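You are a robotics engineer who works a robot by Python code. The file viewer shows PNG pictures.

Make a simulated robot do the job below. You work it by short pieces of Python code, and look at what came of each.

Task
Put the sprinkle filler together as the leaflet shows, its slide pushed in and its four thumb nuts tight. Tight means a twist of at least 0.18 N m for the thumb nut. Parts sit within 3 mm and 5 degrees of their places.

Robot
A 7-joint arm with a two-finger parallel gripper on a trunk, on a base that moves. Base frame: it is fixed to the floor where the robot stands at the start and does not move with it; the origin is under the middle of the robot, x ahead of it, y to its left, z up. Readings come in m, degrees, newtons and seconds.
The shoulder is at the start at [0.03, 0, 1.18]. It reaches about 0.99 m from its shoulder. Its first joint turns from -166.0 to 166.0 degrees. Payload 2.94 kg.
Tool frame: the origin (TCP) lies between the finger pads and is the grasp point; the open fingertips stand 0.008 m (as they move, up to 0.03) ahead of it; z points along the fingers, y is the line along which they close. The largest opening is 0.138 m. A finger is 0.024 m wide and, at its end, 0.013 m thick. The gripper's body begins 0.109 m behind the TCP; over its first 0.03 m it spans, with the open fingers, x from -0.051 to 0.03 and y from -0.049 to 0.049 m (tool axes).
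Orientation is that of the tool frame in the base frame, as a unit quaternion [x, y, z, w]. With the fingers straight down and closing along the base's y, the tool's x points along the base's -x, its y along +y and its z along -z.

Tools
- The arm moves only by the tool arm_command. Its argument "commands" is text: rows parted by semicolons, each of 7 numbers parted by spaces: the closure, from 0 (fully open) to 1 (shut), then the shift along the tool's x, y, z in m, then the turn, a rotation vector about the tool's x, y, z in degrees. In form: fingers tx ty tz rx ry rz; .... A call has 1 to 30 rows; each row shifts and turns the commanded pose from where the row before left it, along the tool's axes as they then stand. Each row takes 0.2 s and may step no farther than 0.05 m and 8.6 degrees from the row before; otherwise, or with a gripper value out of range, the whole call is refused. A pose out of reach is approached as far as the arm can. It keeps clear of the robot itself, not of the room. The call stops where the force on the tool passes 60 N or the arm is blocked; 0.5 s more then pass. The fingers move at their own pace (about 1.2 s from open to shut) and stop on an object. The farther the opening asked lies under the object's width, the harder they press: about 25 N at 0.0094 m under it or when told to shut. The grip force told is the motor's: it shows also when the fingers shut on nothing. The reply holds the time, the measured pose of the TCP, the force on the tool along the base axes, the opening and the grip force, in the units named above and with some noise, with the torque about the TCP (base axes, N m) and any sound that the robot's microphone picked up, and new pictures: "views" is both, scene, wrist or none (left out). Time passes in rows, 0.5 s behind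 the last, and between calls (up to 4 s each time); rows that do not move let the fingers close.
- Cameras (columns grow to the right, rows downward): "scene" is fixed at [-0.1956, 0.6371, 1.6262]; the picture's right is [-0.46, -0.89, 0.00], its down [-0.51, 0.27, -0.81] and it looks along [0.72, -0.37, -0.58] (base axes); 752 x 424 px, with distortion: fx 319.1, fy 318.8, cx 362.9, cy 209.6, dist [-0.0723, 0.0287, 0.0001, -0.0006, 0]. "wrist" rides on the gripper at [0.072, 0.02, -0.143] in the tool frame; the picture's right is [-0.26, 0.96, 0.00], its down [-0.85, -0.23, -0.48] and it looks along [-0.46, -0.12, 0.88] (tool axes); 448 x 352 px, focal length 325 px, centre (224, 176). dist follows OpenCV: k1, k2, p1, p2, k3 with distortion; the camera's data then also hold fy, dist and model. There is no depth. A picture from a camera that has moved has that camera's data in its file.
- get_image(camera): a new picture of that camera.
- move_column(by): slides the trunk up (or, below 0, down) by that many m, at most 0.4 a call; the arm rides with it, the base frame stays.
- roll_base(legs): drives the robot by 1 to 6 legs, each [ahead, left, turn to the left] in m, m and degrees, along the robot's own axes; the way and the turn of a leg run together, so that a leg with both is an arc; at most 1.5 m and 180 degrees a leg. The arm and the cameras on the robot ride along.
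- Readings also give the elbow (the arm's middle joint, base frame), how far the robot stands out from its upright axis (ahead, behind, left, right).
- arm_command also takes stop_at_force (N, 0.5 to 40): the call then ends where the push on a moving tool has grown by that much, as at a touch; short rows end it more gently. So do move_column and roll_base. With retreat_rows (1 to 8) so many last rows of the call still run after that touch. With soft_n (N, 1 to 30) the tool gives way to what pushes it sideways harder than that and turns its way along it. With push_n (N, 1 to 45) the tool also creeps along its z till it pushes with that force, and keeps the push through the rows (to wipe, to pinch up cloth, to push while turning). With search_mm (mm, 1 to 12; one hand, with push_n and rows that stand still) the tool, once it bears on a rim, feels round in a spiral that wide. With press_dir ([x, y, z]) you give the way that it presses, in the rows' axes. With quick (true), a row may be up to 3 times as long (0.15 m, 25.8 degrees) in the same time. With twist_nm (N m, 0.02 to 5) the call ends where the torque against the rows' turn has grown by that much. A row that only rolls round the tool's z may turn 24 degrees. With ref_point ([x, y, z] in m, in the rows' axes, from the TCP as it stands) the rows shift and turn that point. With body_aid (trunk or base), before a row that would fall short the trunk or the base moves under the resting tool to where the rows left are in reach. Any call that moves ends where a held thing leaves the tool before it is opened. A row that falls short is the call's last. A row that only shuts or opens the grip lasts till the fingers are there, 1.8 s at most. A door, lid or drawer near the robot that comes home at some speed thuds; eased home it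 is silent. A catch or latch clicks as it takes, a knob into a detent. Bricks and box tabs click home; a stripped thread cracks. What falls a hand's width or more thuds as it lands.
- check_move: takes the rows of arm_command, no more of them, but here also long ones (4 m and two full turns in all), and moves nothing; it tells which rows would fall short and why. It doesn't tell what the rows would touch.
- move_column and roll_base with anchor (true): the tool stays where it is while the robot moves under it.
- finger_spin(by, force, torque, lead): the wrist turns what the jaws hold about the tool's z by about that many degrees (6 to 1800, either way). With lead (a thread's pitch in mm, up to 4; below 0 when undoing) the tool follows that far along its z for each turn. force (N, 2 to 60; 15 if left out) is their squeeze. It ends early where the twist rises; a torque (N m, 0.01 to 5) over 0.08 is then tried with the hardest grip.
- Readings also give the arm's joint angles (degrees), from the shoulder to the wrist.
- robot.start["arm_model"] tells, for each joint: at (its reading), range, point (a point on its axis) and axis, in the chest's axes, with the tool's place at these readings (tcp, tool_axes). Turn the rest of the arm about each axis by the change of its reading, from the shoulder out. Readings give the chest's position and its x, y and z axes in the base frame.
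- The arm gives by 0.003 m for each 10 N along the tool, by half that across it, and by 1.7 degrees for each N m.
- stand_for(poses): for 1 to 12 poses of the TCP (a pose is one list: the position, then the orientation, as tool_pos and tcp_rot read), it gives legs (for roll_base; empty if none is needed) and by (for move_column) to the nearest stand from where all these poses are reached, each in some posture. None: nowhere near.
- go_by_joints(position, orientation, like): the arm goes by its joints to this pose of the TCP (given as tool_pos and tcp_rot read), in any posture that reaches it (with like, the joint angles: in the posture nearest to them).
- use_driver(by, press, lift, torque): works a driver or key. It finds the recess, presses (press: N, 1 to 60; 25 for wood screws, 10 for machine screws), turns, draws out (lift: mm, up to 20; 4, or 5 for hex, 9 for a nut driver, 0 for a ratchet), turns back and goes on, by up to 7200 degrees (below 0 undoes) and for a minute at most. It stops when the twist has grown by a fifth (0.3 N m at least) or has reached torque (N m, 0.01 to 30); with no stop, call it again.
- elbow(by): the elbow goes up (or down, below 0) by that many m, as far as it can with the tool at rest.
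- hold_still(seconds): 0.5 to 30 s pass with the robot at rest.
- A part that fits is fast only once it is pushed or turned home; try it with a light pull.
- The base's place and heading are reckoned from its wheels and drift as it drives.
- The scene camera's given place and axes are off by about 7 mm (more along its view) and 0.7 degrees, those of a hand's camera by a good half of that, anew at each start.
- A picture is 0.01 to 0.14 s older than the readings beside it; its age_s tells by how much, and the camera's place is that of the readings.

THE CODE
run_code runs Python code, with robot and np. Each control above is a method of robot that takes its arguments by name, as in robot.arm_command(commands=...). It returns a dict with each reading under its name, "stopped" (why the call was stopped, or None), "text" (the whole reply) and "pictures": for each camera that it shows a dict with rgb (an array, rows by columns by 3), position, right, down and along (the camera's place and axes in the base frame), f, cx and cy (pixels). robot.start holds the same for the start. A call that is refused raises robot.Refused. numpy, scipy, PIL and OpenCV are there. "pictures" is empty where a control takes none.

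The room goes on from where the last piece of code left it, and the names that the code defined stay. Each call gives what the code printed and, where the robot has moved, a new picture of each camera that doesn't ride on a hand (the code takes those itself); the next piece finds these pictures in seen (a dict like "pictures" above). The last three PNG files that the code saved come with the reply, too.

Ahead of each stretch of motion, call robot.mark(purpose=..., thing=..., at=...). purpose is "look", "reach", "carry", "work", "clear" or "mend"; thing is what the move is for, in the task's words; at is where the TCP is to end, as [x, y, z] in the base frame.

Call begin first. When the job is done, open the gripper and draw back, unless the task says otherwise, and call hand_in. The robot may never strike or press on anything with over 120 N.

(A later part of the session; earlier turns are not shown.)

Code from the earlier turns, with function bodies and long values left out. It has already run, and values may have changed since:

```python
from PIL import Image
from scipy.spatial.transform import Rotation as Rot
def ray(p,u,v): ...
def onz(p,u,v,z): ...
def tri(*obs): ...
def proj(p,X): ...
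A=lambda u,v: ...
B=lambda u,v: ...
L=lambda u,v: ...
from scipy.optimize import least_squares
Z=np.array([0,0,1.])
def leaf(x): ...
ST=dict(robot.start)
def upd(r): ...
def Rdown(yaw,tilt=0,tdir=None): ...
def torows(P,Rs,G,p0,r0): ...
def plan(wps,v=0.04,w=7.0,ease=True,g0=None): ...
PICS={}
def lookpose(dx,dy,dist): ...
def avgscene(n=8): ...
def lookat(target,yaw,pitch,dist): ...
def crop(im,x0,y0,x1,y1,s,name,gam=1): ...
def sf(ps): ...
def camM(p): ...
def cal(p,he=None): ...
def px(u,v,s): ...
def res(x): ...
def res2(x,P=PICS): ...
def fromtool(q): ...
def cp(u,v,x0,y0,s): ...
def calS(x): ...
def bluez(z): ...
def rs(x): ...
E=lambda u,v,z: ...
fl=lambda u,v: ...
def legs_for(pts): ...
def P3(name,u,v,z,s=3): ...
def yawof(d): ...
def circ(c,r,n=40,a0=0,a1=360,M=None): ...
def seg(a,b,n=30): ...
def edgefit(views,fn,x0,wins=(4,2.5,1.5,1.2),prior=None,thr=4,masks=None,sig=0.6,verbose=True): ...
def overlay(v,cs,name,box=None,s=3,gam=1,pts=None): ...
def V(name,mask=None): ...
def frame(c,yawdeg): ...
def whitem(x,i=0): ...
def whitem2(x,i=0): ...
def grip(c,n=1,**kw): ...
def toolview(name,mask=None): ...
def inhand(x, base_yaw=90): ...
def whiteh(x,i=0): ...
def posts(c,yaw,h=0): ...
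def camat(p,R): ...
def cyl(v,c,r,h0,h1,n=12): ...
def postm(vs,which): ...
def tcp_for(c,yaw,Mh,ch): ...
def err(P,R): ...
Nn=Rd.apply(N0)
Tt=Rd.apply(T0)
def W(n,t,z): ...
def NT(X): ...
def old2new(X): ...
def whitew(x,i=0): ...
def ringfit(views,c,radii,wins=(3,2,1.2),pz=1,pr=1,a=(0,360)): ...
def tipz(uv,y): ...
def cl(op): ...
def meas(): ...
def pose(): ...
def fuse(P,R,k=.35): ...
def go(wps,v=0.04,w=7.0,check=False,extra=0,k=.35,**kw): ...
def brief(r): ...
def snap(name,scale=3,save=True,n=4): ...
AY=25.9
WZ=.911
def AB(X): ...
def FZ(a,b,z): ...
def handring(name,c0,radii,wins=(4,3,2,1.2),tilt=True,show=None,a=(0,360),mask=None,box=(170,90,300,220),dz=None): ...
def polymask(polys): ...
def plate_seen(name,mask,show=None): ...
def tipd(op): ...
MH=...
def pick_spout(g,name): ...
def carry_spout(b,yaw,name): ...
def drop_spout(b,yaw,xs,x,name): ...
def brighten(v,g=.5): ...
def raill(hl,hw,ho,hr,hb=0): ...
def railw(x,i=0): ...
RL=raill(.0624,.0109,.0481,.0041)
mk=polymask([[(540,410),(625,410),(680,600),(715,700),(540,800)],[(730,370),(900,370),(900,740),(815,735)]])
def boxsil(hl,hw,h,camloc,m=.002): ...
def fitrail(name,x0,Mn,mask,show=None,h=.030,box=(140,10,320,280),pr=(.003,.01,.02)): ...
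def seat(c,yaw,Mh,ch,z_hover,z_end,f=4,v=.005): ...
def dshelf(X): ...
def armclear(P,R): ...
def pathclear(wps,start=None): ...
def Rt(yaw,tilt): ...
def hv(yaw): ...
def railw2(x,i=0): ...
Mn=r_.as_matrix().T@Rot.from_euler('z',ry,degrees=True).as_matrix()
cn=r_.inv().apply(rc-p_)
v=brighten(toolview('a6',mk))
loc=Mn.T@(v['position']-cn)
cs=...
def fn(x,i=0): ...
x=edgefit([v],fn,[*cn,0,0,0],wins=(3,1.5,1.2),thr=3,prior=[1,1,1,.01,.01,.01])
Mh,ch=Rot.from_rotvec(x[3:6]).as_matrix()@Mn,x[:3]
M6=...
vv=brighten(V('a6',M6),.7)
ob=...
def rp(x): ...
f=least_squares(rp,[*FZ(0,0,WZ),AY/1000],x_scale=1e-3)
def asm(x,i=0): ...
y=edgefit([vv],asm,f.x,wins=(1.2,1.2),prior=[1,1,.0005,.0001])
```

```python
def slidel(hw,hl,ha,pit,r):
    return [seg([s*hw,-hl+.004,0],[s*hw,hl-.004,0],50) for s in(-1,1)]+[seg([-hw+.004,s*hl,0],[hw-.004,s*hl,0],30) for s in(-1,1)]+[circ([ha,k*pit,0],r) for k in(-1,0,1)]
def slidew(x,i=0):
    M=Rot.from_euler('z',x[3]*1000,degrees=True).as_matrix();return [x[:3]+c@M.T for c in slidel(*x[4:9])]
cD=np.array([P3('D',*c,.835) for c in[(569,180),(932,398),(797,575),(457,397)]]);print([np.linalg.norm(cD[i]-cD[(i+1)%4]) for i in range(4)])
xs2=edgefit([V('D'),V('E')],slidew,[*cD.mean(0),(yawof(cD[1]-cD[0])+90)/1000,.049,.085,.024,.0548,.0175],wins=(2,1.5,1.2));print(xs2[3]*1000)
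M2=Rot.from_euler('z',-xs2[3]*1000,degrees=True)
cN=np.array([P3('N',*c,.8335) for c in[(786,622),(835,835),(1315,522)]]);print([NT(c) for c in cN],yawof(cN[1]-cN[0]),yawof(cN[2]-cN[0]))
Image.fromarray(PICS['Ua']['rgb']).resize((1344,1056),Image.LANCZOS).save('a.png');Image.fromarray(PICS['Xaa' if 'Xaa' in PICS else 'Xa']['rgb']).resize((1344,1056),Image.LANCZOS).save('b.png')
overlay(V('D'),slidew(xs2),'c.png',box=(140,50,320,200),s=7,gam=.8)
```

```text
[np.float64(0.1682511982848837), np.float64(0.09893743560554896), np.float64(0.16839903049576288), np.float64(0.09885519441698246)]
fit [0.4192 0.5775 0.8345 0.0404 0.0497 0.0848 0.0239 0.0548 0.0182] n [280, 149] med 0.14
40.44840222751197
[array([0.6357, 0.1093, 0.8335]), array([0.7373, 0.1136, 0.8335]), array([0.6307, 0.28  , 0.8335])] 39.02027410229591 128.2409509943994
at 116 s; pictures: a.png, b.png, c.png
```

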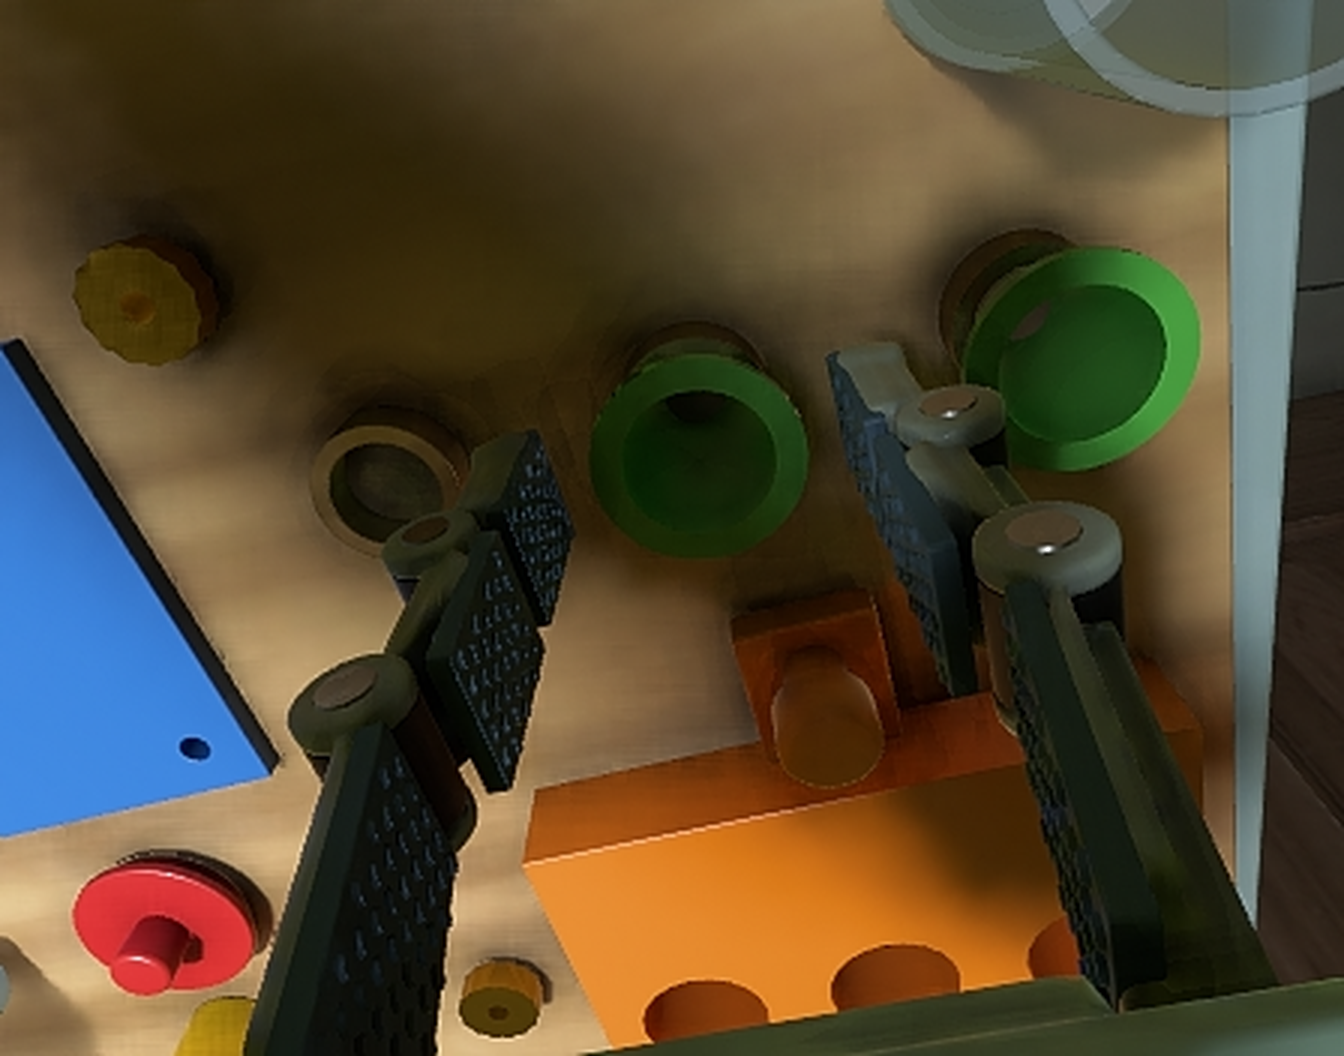

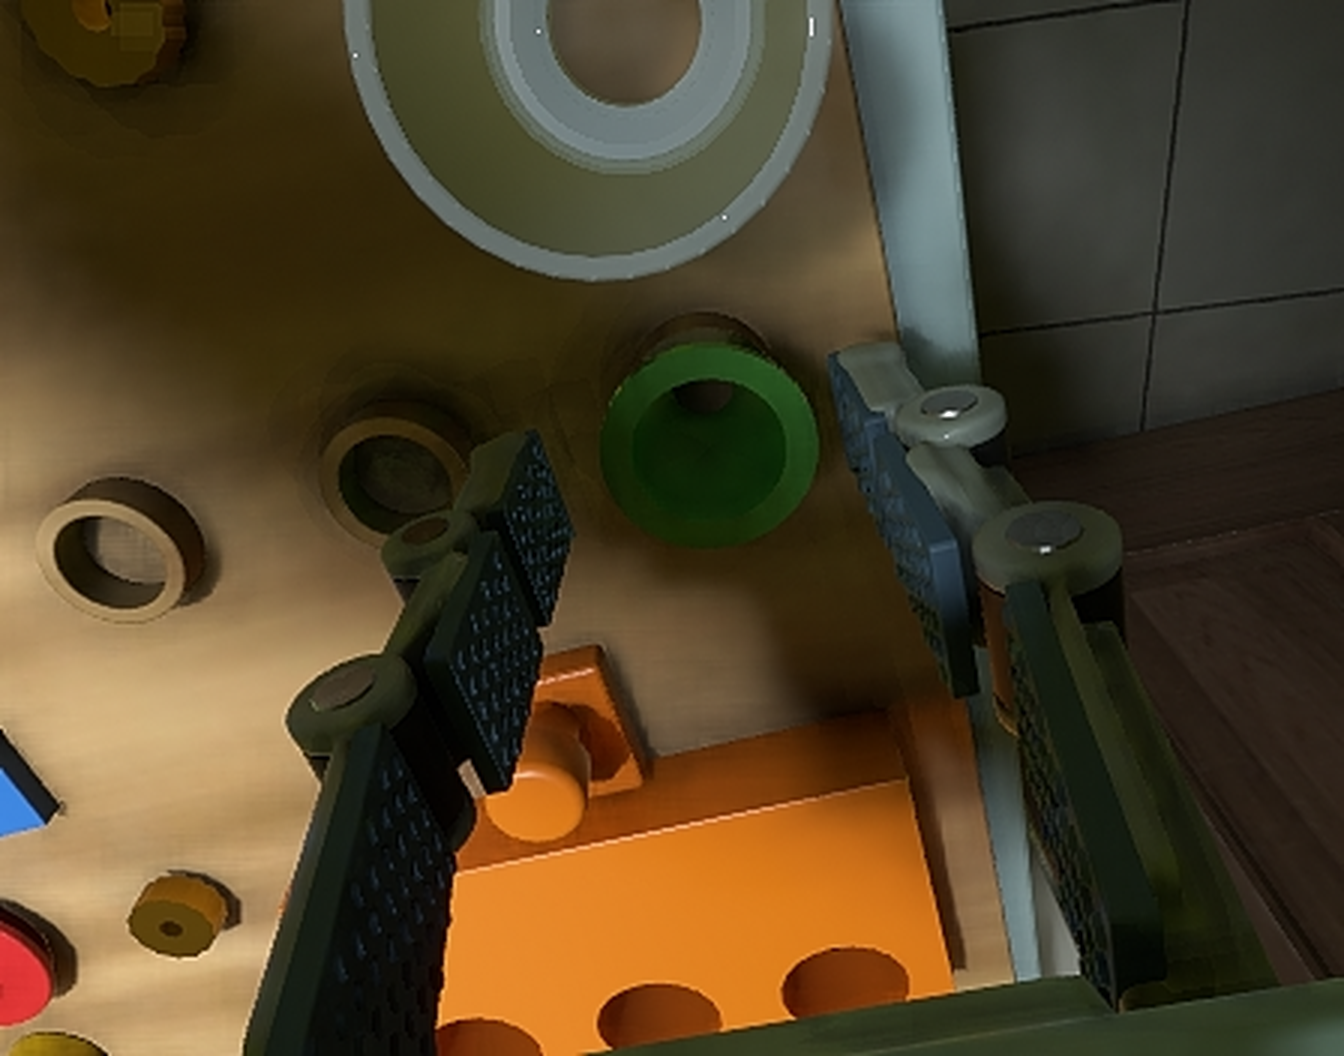

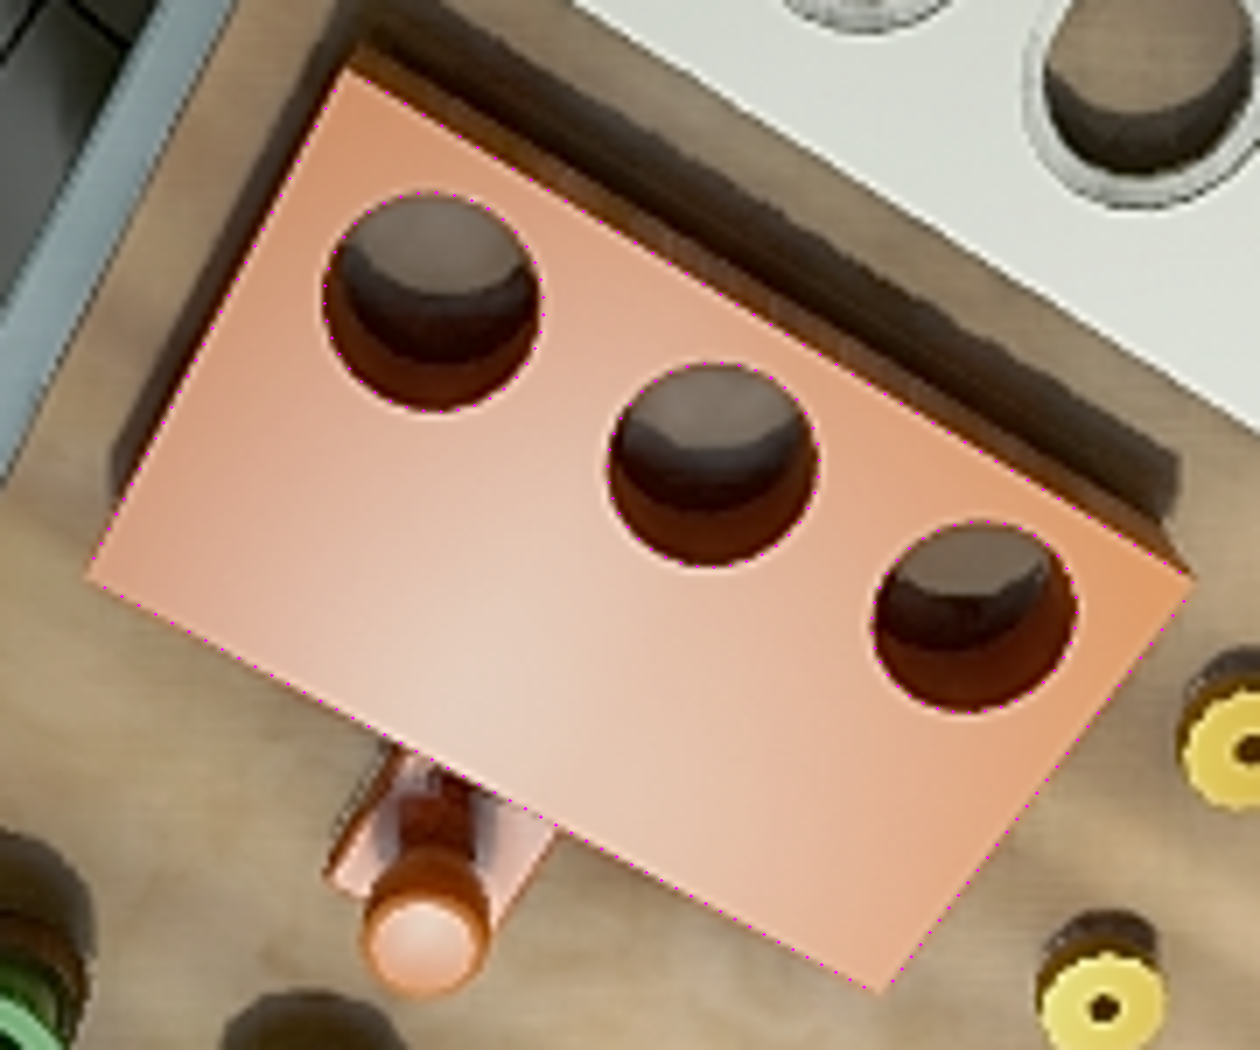

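```python
SD=xs2[4:9].copy()
def slidew2(x,i=0):
    M=Rot.from_euler('z',x[3]*1000,degrees=True).as_matrix();return [x[:3]+c@M.T for c in slidel(*SD)]
c0=(cN[1]+cN[2])/2
xs3=edgefit([V('N',MH),V('O',MH),V('Ua',MH),V('Xa',MH)],slidew2,[*c0,.0386],wins=(3,2,1.2));print(NT(xs3[:3]),xs3[3]*1000)
M3=Rot.from_euler('z',-xs3[3]*1000,degrees=True)
X,e=tri((V('Ua'),*px(829,742,3)),(V('Xa'),*px(535,803,3)),(V('P'),*px(1165,683,3)));print('knob top',M3.apply(X-xs3[:3]),e)
for z in(X[2],):
    print('knob in D',M2.apply(P3('D',601,552,z)-xs2[:3]),'r',np.linalg.norm(P3('Ua',773,730,z-.003)-P3('Ua',884,725,z-.003))/2)
for c in((733,637),(876,603)):print([M3.apply(P3('Ua',*c,z)-xs3[:3]) for z in(.812,.815)])
print('bottom',[M3.apply(P3('Ua',535,790,z)-xs3[:3]) for z in(.804,.806,.808)],M3.apply(P3('Ua',524,864,xs3[2])-xs3[:3]))
```

```text
fit [0.4219 0.563  0.8353 0.0386] n [115, 150, 117, 25] med 0.27
[0.6807 0.1963 0.8353] 38.61626103422758
knob top [-0.0755  0.0002  0.0088] [0.0009, 0.0006, 0.0009]
knob in D [-0.0787  0.0001  0.0096] r 0.012516275330930377
[array([-0.0872, -0.0182, -0.0233]), array([-0.0893, -0.0179, -0.0203])]
[array([-0.0876,  0.018 , -0.0233]), array([-0.0897,  0.0178, -0.0203])]
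bottom [array([-0.0453, -0.0866, -0.0313]), array([-0.047 , -0.0857, -0.0293]), array([-0.0487, -0.0848, -0.0273])] [-0.0494 -0.084   0.    ]
at 116 s; pictures: none, as the robot has not moved
```

```python
AM=robot.start['arm_model']
def FK(qd):
    T=np.eye(4);pts=[]
    for a0,a,pt,ax in zip(AM['at'],qd,AM['point'],AM['axis']):
        pt=np.array(pt);ax=np.array(ax)/np.linalg.norm(ax);pts.append(T[:3,:3]@pt+T[:3,3]);M=np.eye(4);M[:3,:3]=Rot.from_rotvec(ax*np.radians(a-a0)).as_matrix();M[:3,3]=pt-M[:3,:3]@pt;T=T@M
    C=Rot.from_euler('z',ST['robot x, y, heading'][2],degrees=True).as_matrix();c=np.array(ST['chest position'])
    return c+C@(T[:3,:3]@AM['tcp']+T[:3,3]),Rot.from_matrix(C@T[:3,:3]@np.array(AM['tool_axes']).T),[c+C@x for x in pts]
def IK(P,R,like):
    def rs(q):
        p_,r_,_=FK(q);return np.r_[(p_-P)*1000,np.degrees((r_*R.inv()).as_rotvec())*5,(q-like)*.005]
    return least_squares(rs,np.array(like,float)).x
def jpath(q0,q1):
    for s in np.linspace(0,1,9):
        p_,r_,pts=FK(np.array(q0)*(1-s)+np.array(q1)*s);print(NT(p_),'shelf',round(min(dshelf(x) for x in np.r_[seg(pts[3],pts[5]),seg(pts[5],p_)]),3),'cam',round(dshelf(p_+r_.apply([.085,.02,-.16])),3))
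print(FK(ST['joint angles'])[0]-pose()[0])
p_,r_=pose()
robot.mark(purpose='clear',thing='black rail',at=(p_+Z*.07).tolist())
grip(cl(.042))
go([(p_+Z*.075-hv(AY)*.02,r_,cl(.07))],v=.035)
snap('a8')
sy=xs3[3]*1000;Fs=frame(np.r_[xs3[:2],.834],sy);Rs=Rdown(sy-90)
Pv=Fs(-.02,0,.15)
q1=IK(Pv,Rs,[-75,50,-15,65,12,65,115]);print(q1);jpath(ST['joint angles'],q1)
go([(W(.56,-.1,1.02),Rt(5,20),cl(.1)),(Pv,Rs,cl(.125))],check=True)
```

```text
[-0.     -0.0015 -0.0007]
pos [0.6382 0.0709 0.9504] NT [ 0.5613 -0.3278  0.9504] F [-0.2, -0.2, -0.1] M [0.02, 0.0, 0.02] open 0.0418 gf 0.0 J [-53  41 -50 131 -58 -41  57] t 116.9
  > mean force: [0.05, -0.03, -0.09]
   innov mm [-0.6  1.3 -0.4] deg [ 0.01 -0.19 -0.26]
pos [0.62   0.0626 1.0252] NT [ 0.5417 -0.3236  1.0252] F [-0.3, 1.1, -0.6] M [-0.01, 0.03, 0.0] open 0.0703 gf 0.0 J [-57  23 -55 134 -75 -30  67] t 118.0
[-73.5257  56.2261 -13.3344  56.5232  11.8992  68.4059 111.2718]
[ 0.5404 -0.3236  1.025 ] shelf 0.22 cam 0.326
[ 0.6141 -0.3415  1.0478] shelf 0.15 cam 0.246
[ 0.678  -0.3287  1.0661] shelf 0.091 cam 0.171
[ 0.727  -0.2884  1.0721] shelf 0.05 cam 0.11
[ 0.7581 -0.2241  1.0629] shelf 0.024 cam 0.071
[ 0.7687 -0.1385  1.041 ] shelf 0.011 cam 0.058
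[ 0.7567 -0.0354  1.0136] shelf 0.008 cam 0.065
[0.7204 0.0792 0.9909] shelf 0.051 cam 0.137
[0.6607 0.1956 0.984 ] shelf 0.137 cam 0.221
16 would fall short: row 7, 8, 9, 10, 11, 12, 13, 14, 15, 16 (row 7: the arm would meet the robot's body; short by 0.023 m and 4.0 degrees; another posture of the arm reaches the last pose; with body_aid the robot looks for a place from which the rows are in reach)
at 118 s; pictures: scene, a8.png
```

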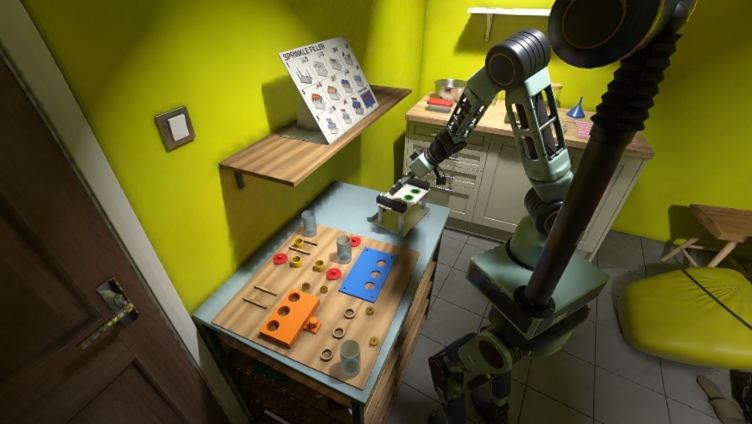

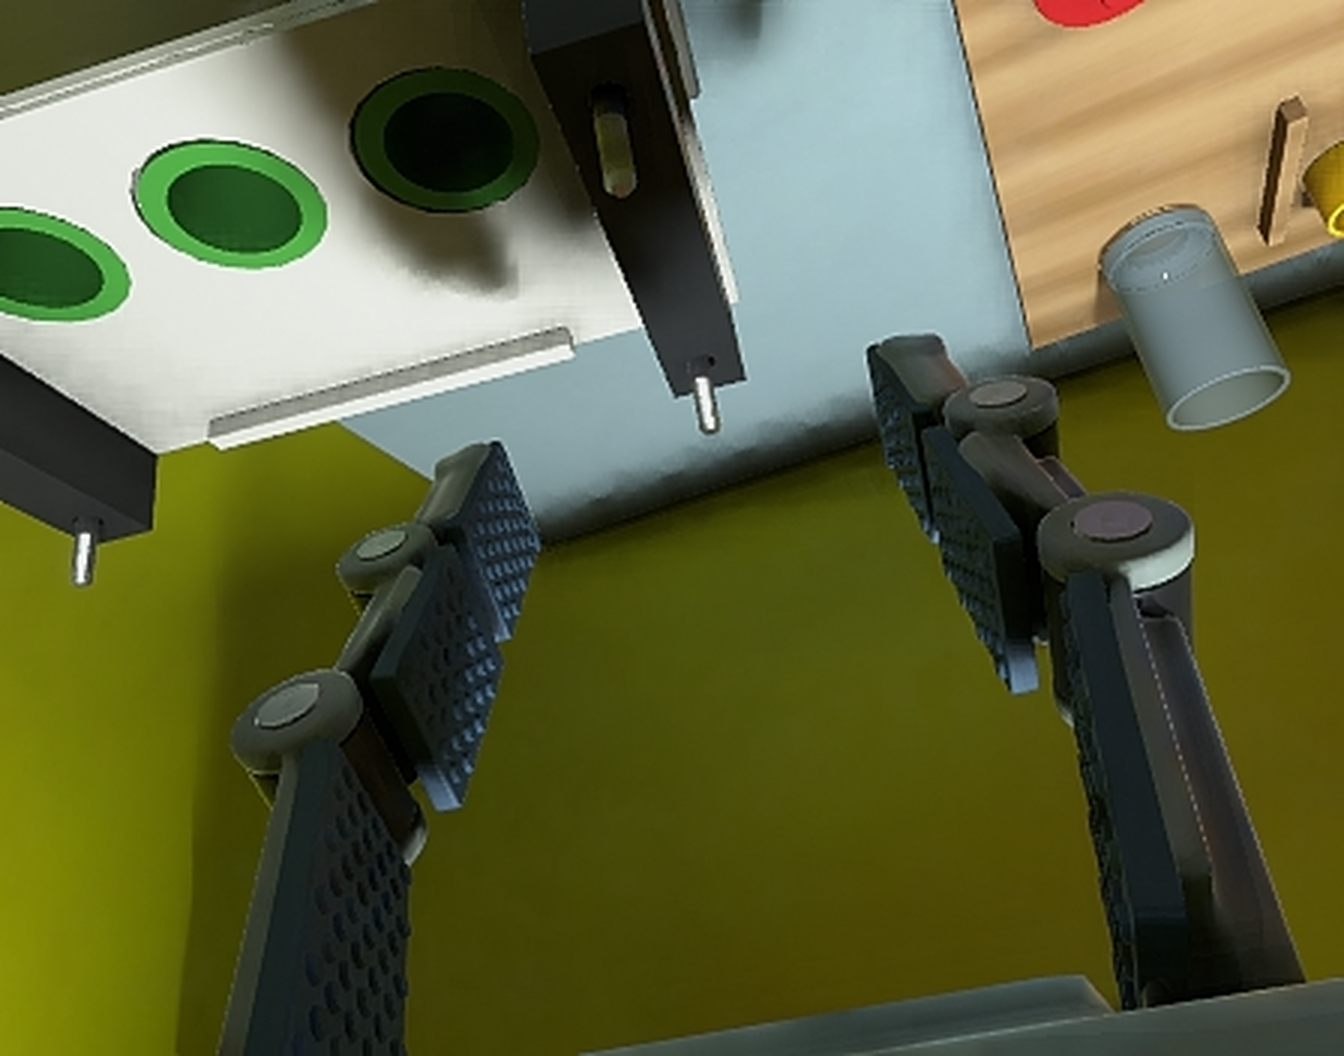

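```python
for n,t,yw in((.50,-.10,-10),(.50,-.02,-20),(.52,.05,-28)):
    Pw=W(n,t,1.03);Rw=Rdown(yw);q1=IK(Pw,Rw,[-55,25,-20,110,8,50,55]);print(q1);jpath(ST['joint angles'],q1)
```

```text
[-55.761   16.7925 -16.5526 117.1533   6.4748  46.8946  43.7472]
[ 0.5404 -0.3236  1.025 ] shelf 0.22 cam 0.326
[ 0.561  -0.3371  1.0338] shelf 0.199 cam 0.3
[ 0.5718 -0.3413  1.039 ] shelf 0.186 cam 0.279
[ 0.5741 -0.3341  1.0396] shelf 0.18 cam 0.262
[ 0.5693 -0.3141  1.0357] shelf 0.181 cam 0.25
[ 0.5587 -0.2801  1.0292] shelf 0.183 cam 0.242
[ 0.5434 -0.2321  1.0234] shelf 0.187 cam 0.237
[ 0.5239 -0.1711  1.0223] shelf 0.191 cam 0.236
[ 0.5  -0.1   1.03] shelf 0.198 cam 0.242
[-65.7069  18.3087 -15.71   114.8595   6.6095  47.6613  64.597 ]
[ 0.5404 -0.3236  1.025 ] shelf 0.22 cam 0.326
[ 0.5675 -0.327   1.034 ] shelf 0.193 cam 0.294
[ 0.5848 -0.32    1.0396] shelf 0.175 cam 0.266
[ 0.5927 -0.3013  1.0404] shelf 0.166 cam 0.244
[ 0.5916 -0.2699  1.0365] shelf 0.163 cam 0.227
[ 0.5819 -0.225   1.0299] shelf 0.165 cam 0.216
[ 0.5636 -0.167   1.0237] shelf 0.172 cam 0.212
[ 0.5365 -0.0975  1.0223] shelf 0.182 cam 0.216
[ 0.5  -0.02  1.03] shelf 0.198 cam 0.228
[-73.1016  23.7717 -16.1032 106.6393   8.3066  50.7185  79.3245]
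[ 0.5404 -0.3236  1.025 ] shelf 0.22 cam 0.326
[ 0.5765 -0.3239  1.0362] shelf 0.185 cam 0.284
[ 0.6026 -0.311   1.0438] shelf 0.16 cam 0.248
[ 0.6182 -0.2843  1.0459] shelf 0.143 cam 0.218
[ 0.6228 -0.2433  1.0421] shelf 0.136 cam 0.195
[ 0.6161 -0.1877  1.0345] shelf 0.135 cam 0.18
[ 0.5973 -0.1184  1.0265] shelf 0.142 cam 0.174
[ 0.5655 -0.0376  1.0233] shelf 0.156 cam 0.179
[0.52 0.05 1.03] shelf 0.178 cam 0.209
at 118 s; pictures: none, as the robot has not moved
```

```python
Pg=Fs(0,.028,-.013+tipd(.0994))
robot.mark(purpose='reach',thing='slide',at=Pg.tolist())
r=upd(robot.go_by_joints(position=Pw.tolist(),orientation=Rw.as_quat().tolist(),like=q1.tolist()));fuse(Pw,Rw,.5);brief(r)
wps=[(Pg+Z*.13-Nn*.03-Tt*.03,Rdown(sy-86),cl(.12)),(Pg+Z*.07,Rs,cl(.122))]
go(wps,check=True);go(wps)
snap('b1');
```

```text
innov mm [-0.5 -0.3  0.4] deg [ 0.24 -0.2   0.02]
pos [0.3797 0.3496 1.0302] NT [0.5197 0.05   1.0302] F [0.5, 0.4, -0.1] M [0.02, 0.01, -0.02] open 0.0703 gf 0.0 J [-71  23 -14 107   7  50  80] t 120.7
9 every row is in reach
   innov mm [-1.3 -0.6 -0.2] deg [-0.3   0.2   0.26]
pos [0.404  0.5847 0.9115] NT [0.6792 0.2244 0.9115] F [-0.2, -0.4, 0.3] M [-0.01, -0.01, -0.04] open 0.1214 gf 0.0 J [-74  69 -15  44  15  69 112] t 122.9
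at 123 s; pictures: scene, b1.png
```

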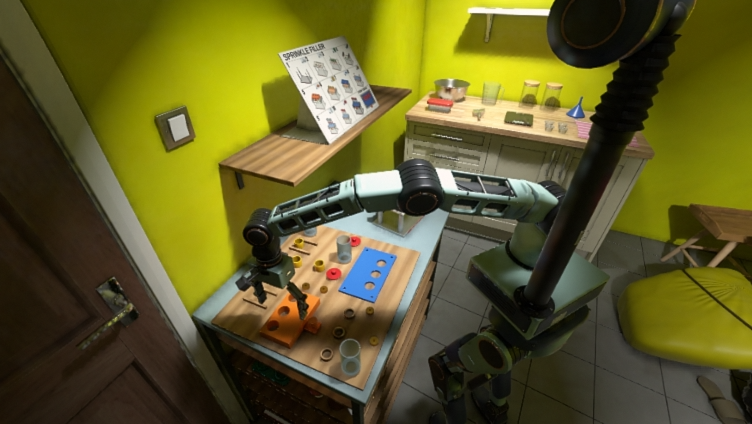

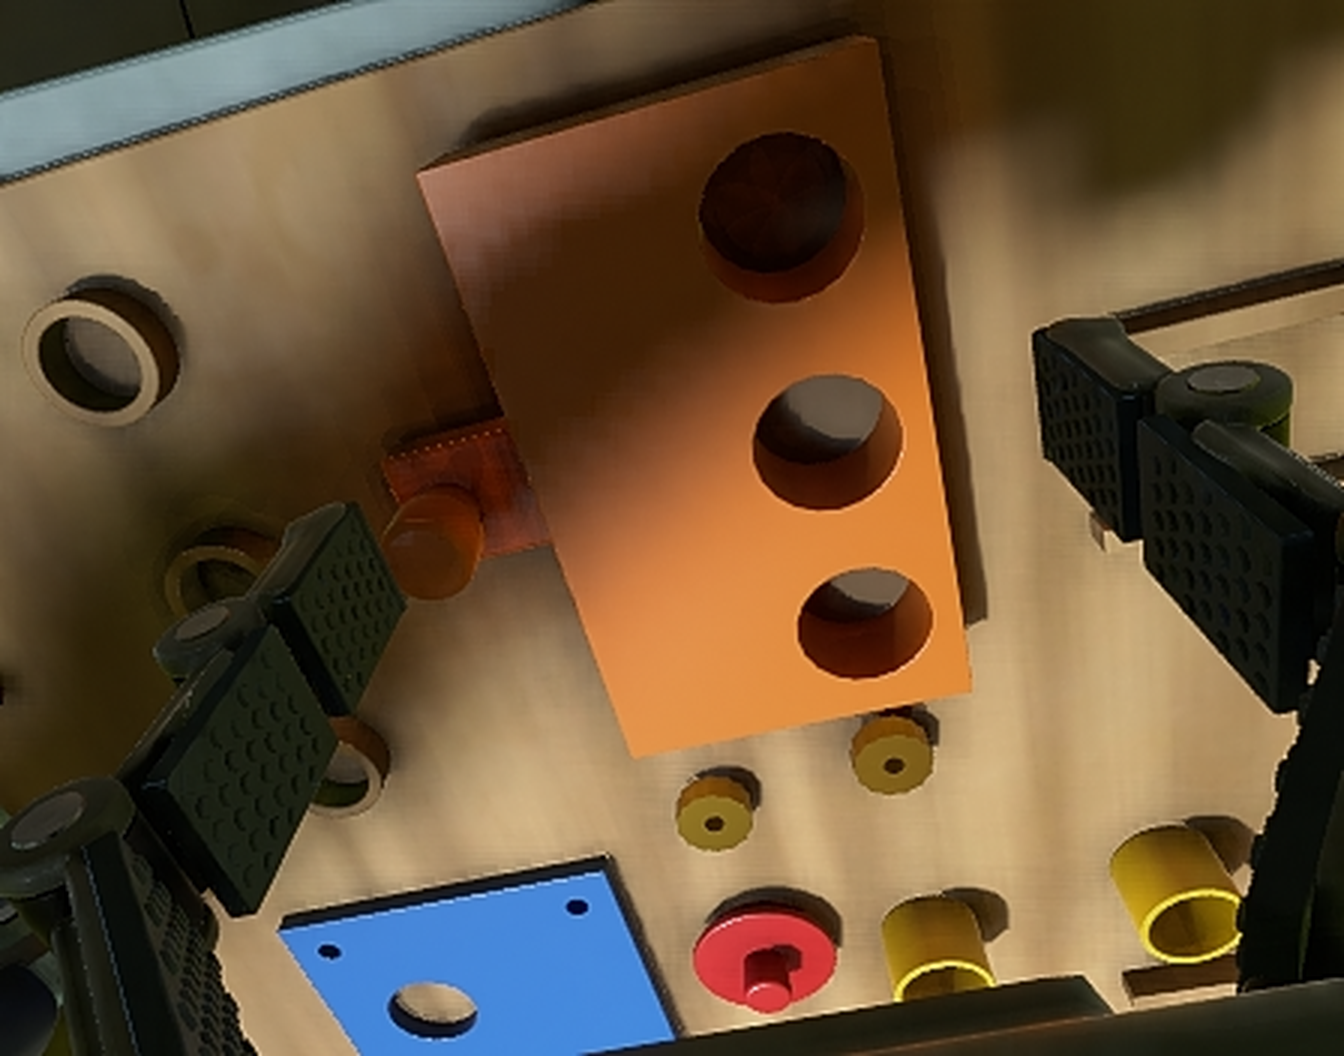

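```python
x=edgefit([V('b1')],slidew2,xs3,wins=(3,2,1.2));print(NT(x[:3]),x[3]*1000)
sy=x[3]*1000;Fs=frame(np.r_[x[:2],.834],sy);Rs=Rdown(sy-90);Pg=Fs(0,.029,-.013+tipd(.0994))
go([(Pg,Rs,cl(.118))],v=.025)
grip(cl(.08))
p_,r_=pose();Mn=r_.as_matrix().T@Rot.from_euler('z',sy,degrees=True).as_matrix();cn=r_.inv().apply(Fs(0,0)-p_);print(cn)
robot.mark(purpose='carry',thing='slide',at=FZ(0,.029,WZ+.035).tolist())
go([(Pg+Z*.04-Nn*.003,Rs,None)],v=.02)
snap('b2')
SL=slidel(*SD)
def fithand(name,cs,Mn,cn,mask=None,show=None,pr=(1,1,1),wins=(4,2,1.2),g=1):
    v=brighten(toolview(name,mask),g)
    def fn(x,i=0):
        M=Rot.from_rotvec(x[3:6]).as_matrix()@Mn;return [x[:3]+q@M.T for q in cs]
    x=edgefit([v],fn,[*cn,0,0,0],wins=wins,thr=3,prior=[1,1,1,*pr]);print('in hand shift',(x[:3]-cn)*1000,'turn',np.degrees(x[3:]))
    if show:overlay(v,fn(x),show)
    return Rot.from_rotvec(x[3:6]).as_matrix()@Mn,x[:3]
Mh,ch=fithand('b2',SL,Mn,cn,show='b2.png')
```

```text
fit [0.4234 0.565  0.8356 0.0386] n [277] med 0.18
[0.6831 0.197  0.8356] 38.60219619076276
   innov mm [ 0.5 -0.1 -0.4] deg [-0.   -0.03 -0.13]
pos [0.4055 0.5876 0.8415] NT [0.6822 0.2258 0.8415] F [-0.8, -0.3, -0.3] M [-0.01, 0.04, -0.01] open 0.119 gf 0.0 J [-73  76 -14  40  16  65 113] t 124.1
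pos [0.4055 0.5876 0.8415] NT [0.6822 0.2258 0.8415] F [-0.5, -1.6, 3.6] M [0.27, -0.05, 0.02] open 0.1002 gf 24.7 J [-73  76 -14  40  16  65 113] t 125.0
  > mean force: [-0.2, -0.37, 0.92]
[-0.0289 -0.0001  0.0075]
   innov mm [-0.1  0.6 -1. ] deg [ 0.09 -0.05 -0.14]
pos [0.4029 0.586  0.8813] NT [0.6792 0.2262 0.8813] F [-1.1, -0.5, -1.7] M [0.02, 0.0, -0.05] open 0.1002 gf 24.3 J [-74  72 -15  43  15  66 113] t 126.1
fit [-0.029  -0.0002  0.0088 -0.0001 -0.0047 -0.0064] n [266] med 0.23
in hand shift [-0.1495 -0.0867  1.2801] turn [-0.0058 -0.2703 -0.3673]
at 126 s; pictures: scene, b2.png
```

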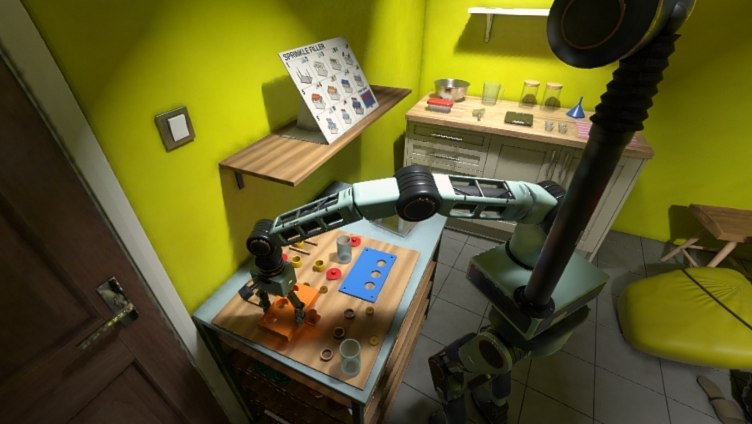

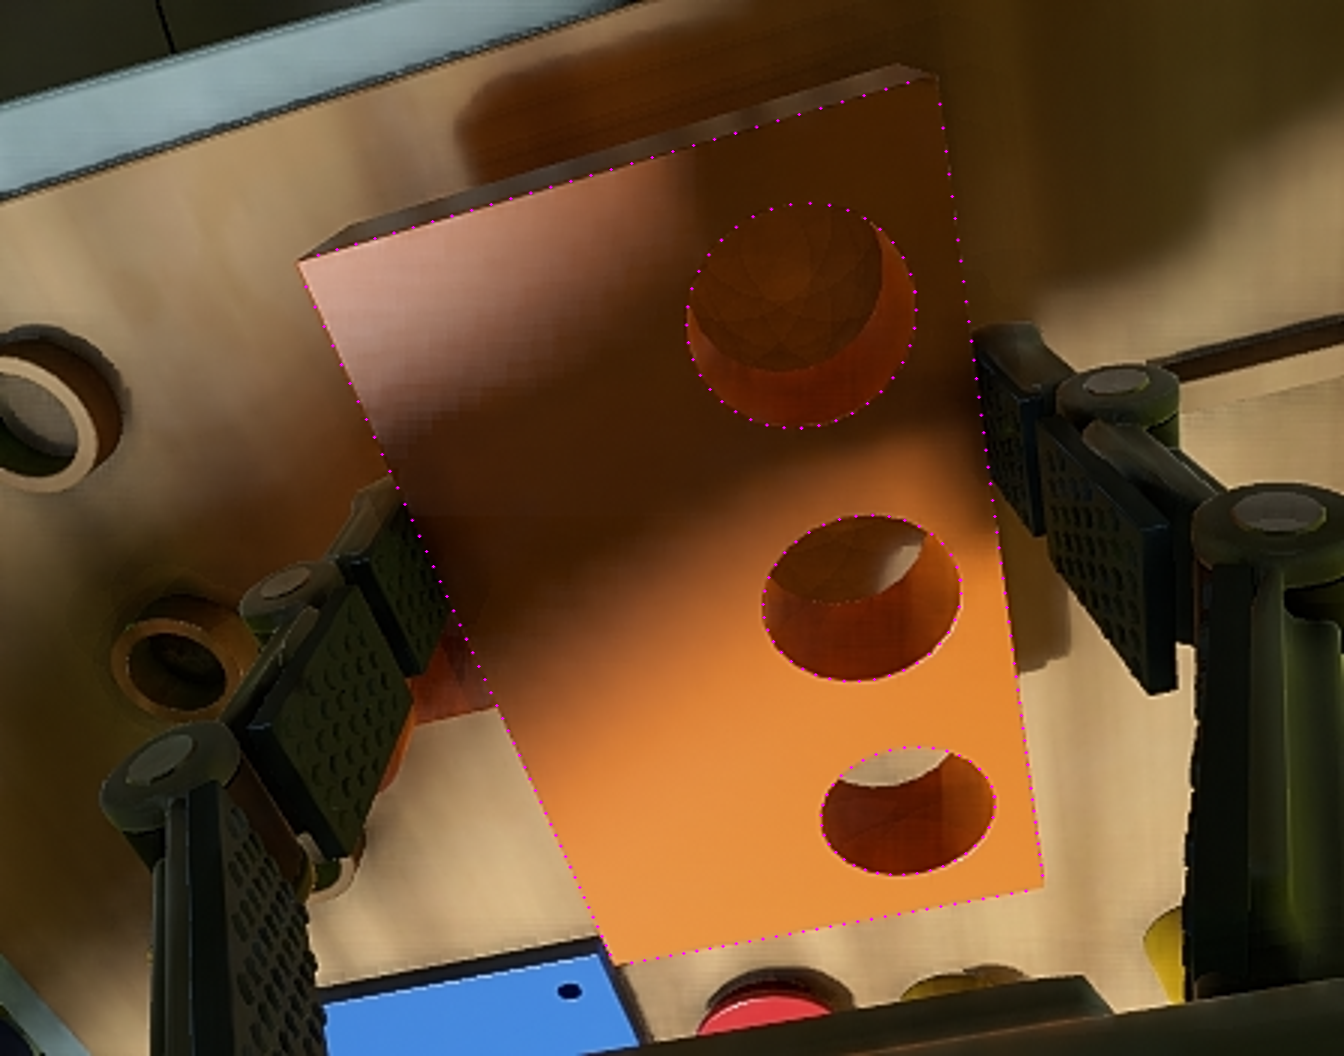

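```python
Ph,Rh=tcp_for(FZ(-.04,.012,1.003),AY,Mh,ch)
wps=[(W(.64,.19,.97),Rs,None),(W(.56,-.05,1.015),Rdown(-57),None),(Ph,Rh,None)]
pathclear(wps);go(wps,v=.036,w=6)
snap('b3',n=8);Mh,ch=fithand('b3',SL,Mh,ch)
```

```text
forearm, hand axis, camera, reach
 [[0.1439 0.1387 0.2215 0.6849]
 [0.1118 0.0953 0.1014 0.6354]
 [0.1631 0.138  0.1129 0.517 ]]
   innov mm [1.5 0.3 0. ] deg [ 0.04 -0.04 -0.09]
pos [0.6403 0.0091 1.0119] NT [ 0.5261 -0.3787  1.0119] F [-0.4, -1.1, -2.7] M [0.03, -0.01, -0.03] open 0.1002 gf 24.7 J [-28  33 -27  98  18  54  56] t 130.8
fit [-0.0289 -0.0002  0.0086  0.001   0.0007 -0.0003] n [270] med 0.18
in hand shift [ 0.071  -0.0122 -0.1869] turn [ 0.0597  0.0424 -0.0192]
at 131 s; pictures: scene, b3.png
```

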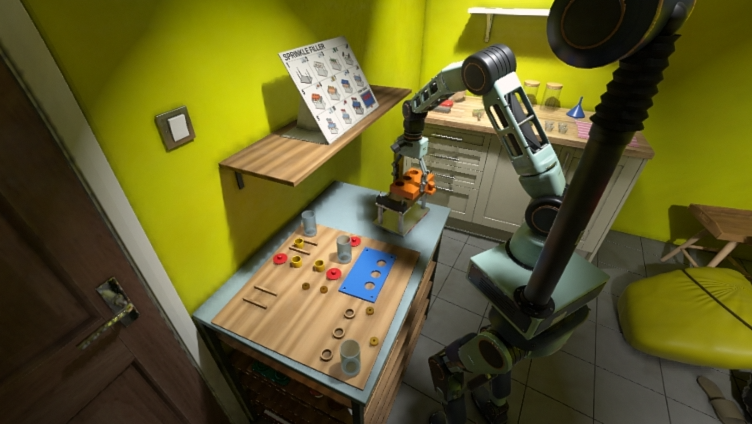

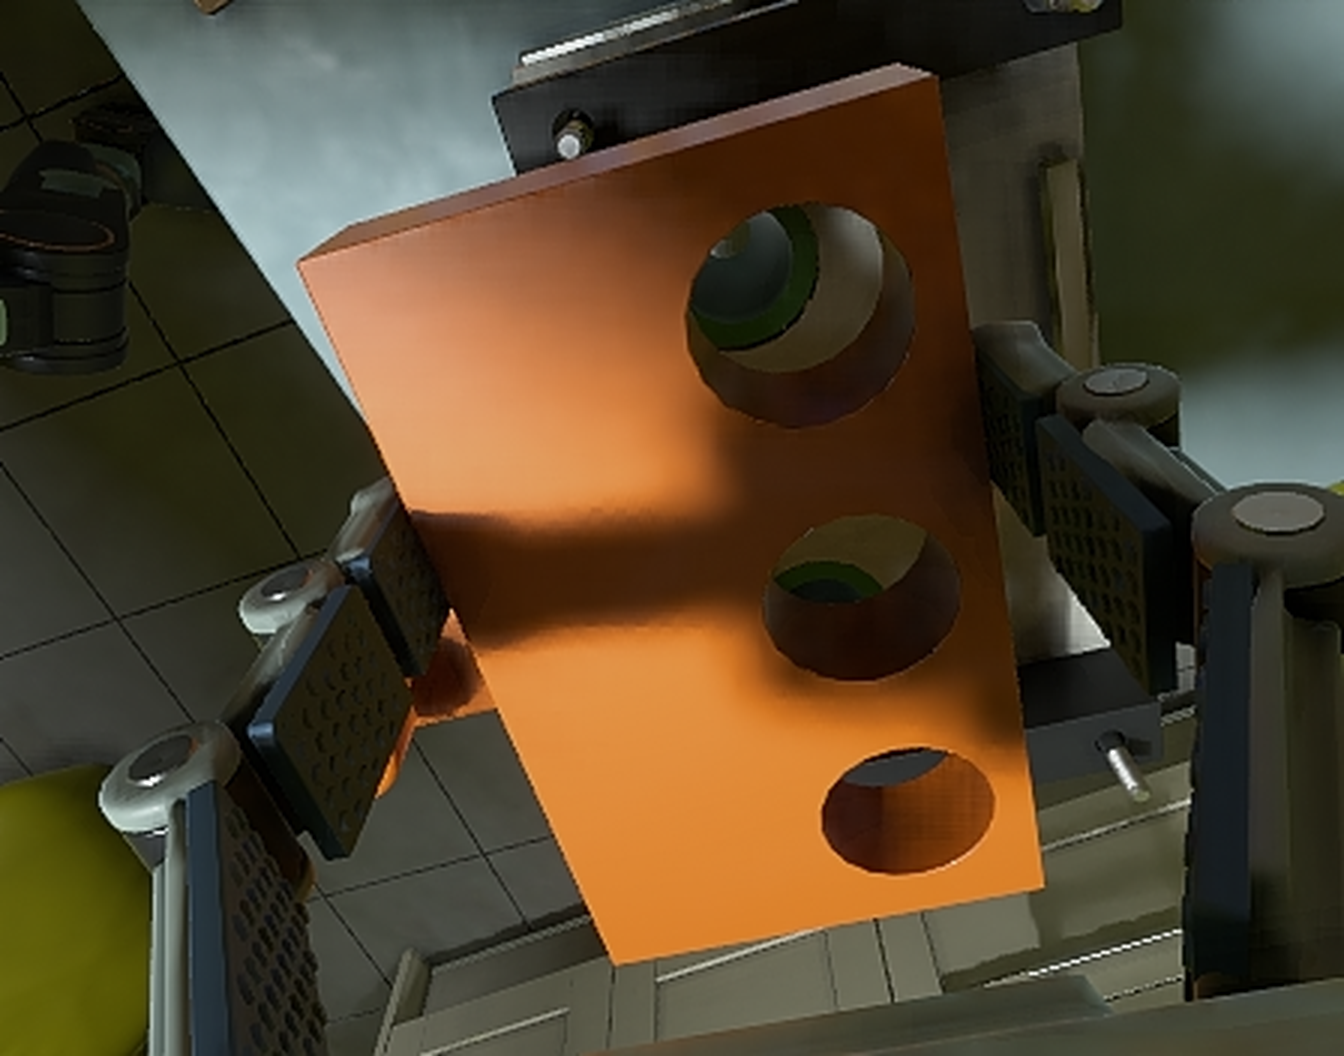

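```python
RZ=.9392
for n,c,z in(('L outer front',(493,95),RZ),('L outer',(795,2),RZ),('L inner back',(1121,30),RZ),('L inner',(945,80),RZ),('L hole',(573,130),RZ),('FL tip',(569,146),.9606),('R inner back',(1160,702),RZ),('R inner',(1028,728),RZ),('R outer back',(1163,758),RZ),('R bottom',(1018,665),WZ),('R bottom',(1110,648),WZ),('R hole',(1113,742),RZ),('BR tip',(1141,797),.9606),('plate back',(1078,45),WZ),('rib top',(1047,166),WZ+.006),('rib top',(1078,160),WZ+.006)):print(n,AB(P3('b3',*c,z)))
v=brighten(V('b3'))
def railsm(x,i=0):
    Fl=frame(FZ(x[0],x[1],RZ),AY+x[2]*1000);Fr=frame(FZ(x[3],x[4],RZ),AY+x[5]*1000)
    return [seg(Fl(-.06,.0109),Fl(0,.0109)),seg(Fl(.028,-.0109),Fl(.06,-.0109)),seg(Fl(-.0624,-.006),Fl(-.0624,.009),12),seg(Fr(.03,.0109),Fr(.06,.0109)),seg(Fr(.03,-.0109),Fr(.06,-.0109)),seg(Fr(.03,.0109,-.028),Fr(.058,.0109,-.028)),seg(Fr(.0624,-.009),Fr(.0624,.009),12)]
y=edgefit([v],railsm,[0,.097,0,0,-.097,0],wins=(2.5,1.5,1.2),prior=[1,1,.0003,1,1,.00003],thr=3);print(y*1000)
overlay(v,railsm(y),'a.png',box=(150,0,400,100),s=5);overlay(v,railsm(y),'b.png',box=(325,190,410,280),s=10)
```

```text
L outer front [-0.0631  0.1089  0.9392]
L outer [-0.0005  0.1089  0.9392]
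L inner back [0.0605 0.0871 0.9392]
L inner [0.0258 0.0873 0.9392]
L hole [-0.0495  0.0983  0.9392]
FL tip [-0.0484  0.0975  0.9606]
R inner back [ 0.0619 -0.0863  0.9392]
R inner [ 0.0255 -0.0859  0.9392]
R outer back [ 0.062  -0.1074  0.9392]
R bottom [ 0.0313 -0.0863  0.911 ]
R bottom [ 0.059  -0.0873  0.911 ]
R hole [ 0.0484 -0.0975  0.9392]
BR tip [ 0.0474 -0.0977  0.9606]
plate back [0.0619 0.0829 0.911 ]
rib top [0.051  0.0601 0.917 ]
rib top [0.058  0.0595 0.917 ]
fit [-0.0014  0.0982  0.0001 -0.0002 -0.097   0.    ] n [166] med 0.17
[ -1.4449  98.1625   0.1476  -0.2291 -96.9908   0.0032]
at 131 s; pictures: a.png, b.png
```

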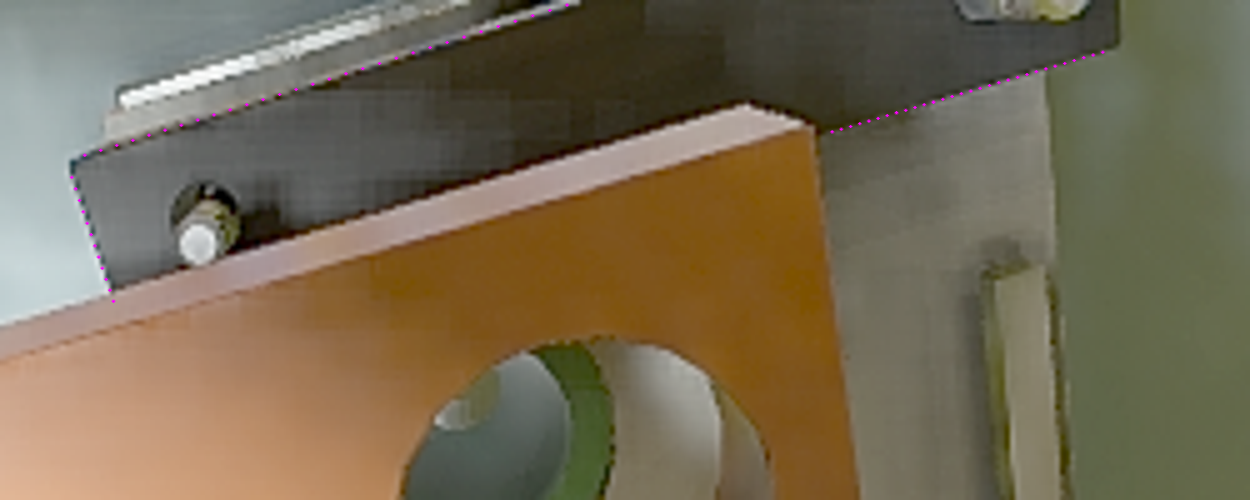

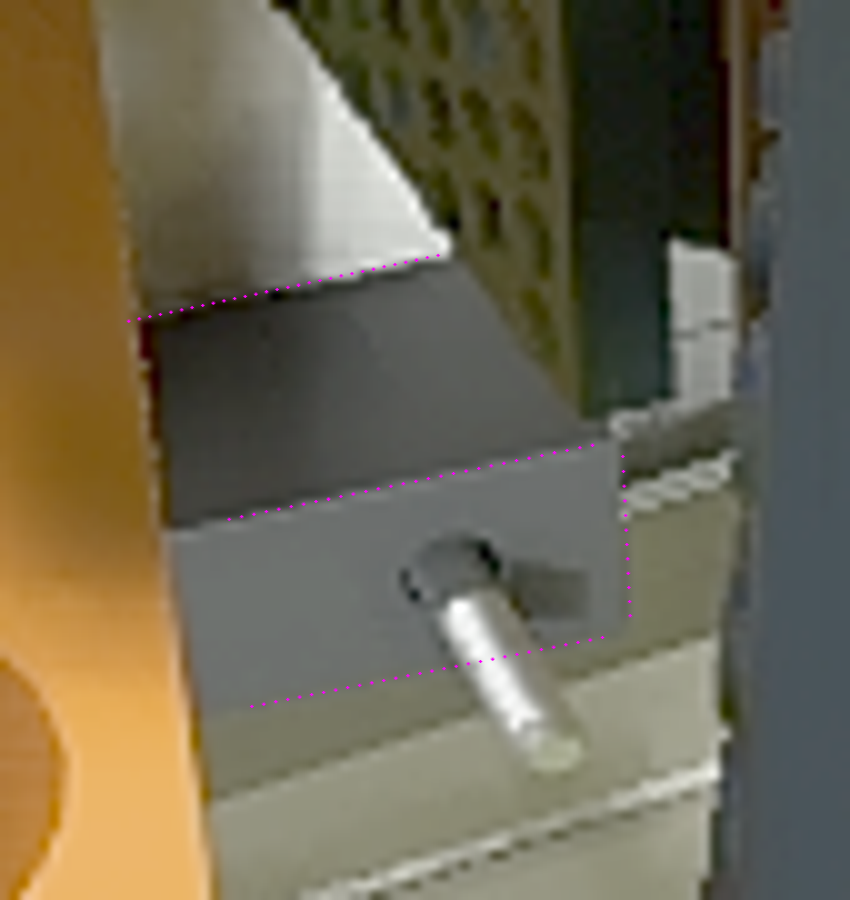

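```python
r=seat(FZ(-.0028,.0006,0),AY+.05,Mh,ch,RZ+.027+.006,WZ+.027-.003)
p_,r_=pose();top=(p_+r_.apply(ch))[2];print(top)
snap('b4');
```

```text
innov mm [-0.1 -0.1 -0.6] deg [ 0.04 -0.06 -0.15]
pos [0.6782 0.0149 0.9809] NT [ 0.56   -0.3966  0.9809] F [0.1, 0.3, -1.3] M [0.05, 0.02, 0.02] open 0.1002 gf 24.6 J [-25  41 -25  90  21  54  56] t 132.1
   innov mm [-0.1  0.3 -0. ] deg [-0.01  0.   -0.14]
pos [0.6782 0.0149 0.9484] NT [ 0.56   -0.3966  0.9484] F [-0.8, -0.6, -0.1] M [0.05, 0.01, 0.05] open 0.1002 gf 24.8 J [-24  44 -24  91  22  50  55] t 134.6
  > stopped in row 9: the force on the tool changed by as much as was asked; the commanded pose now lies on the row's line, as far along as the tool got
part ref at [-0.0028  0.0007  0.9397]
0.9397410248521832
at 135 s; pictures: scene, b4.png
```

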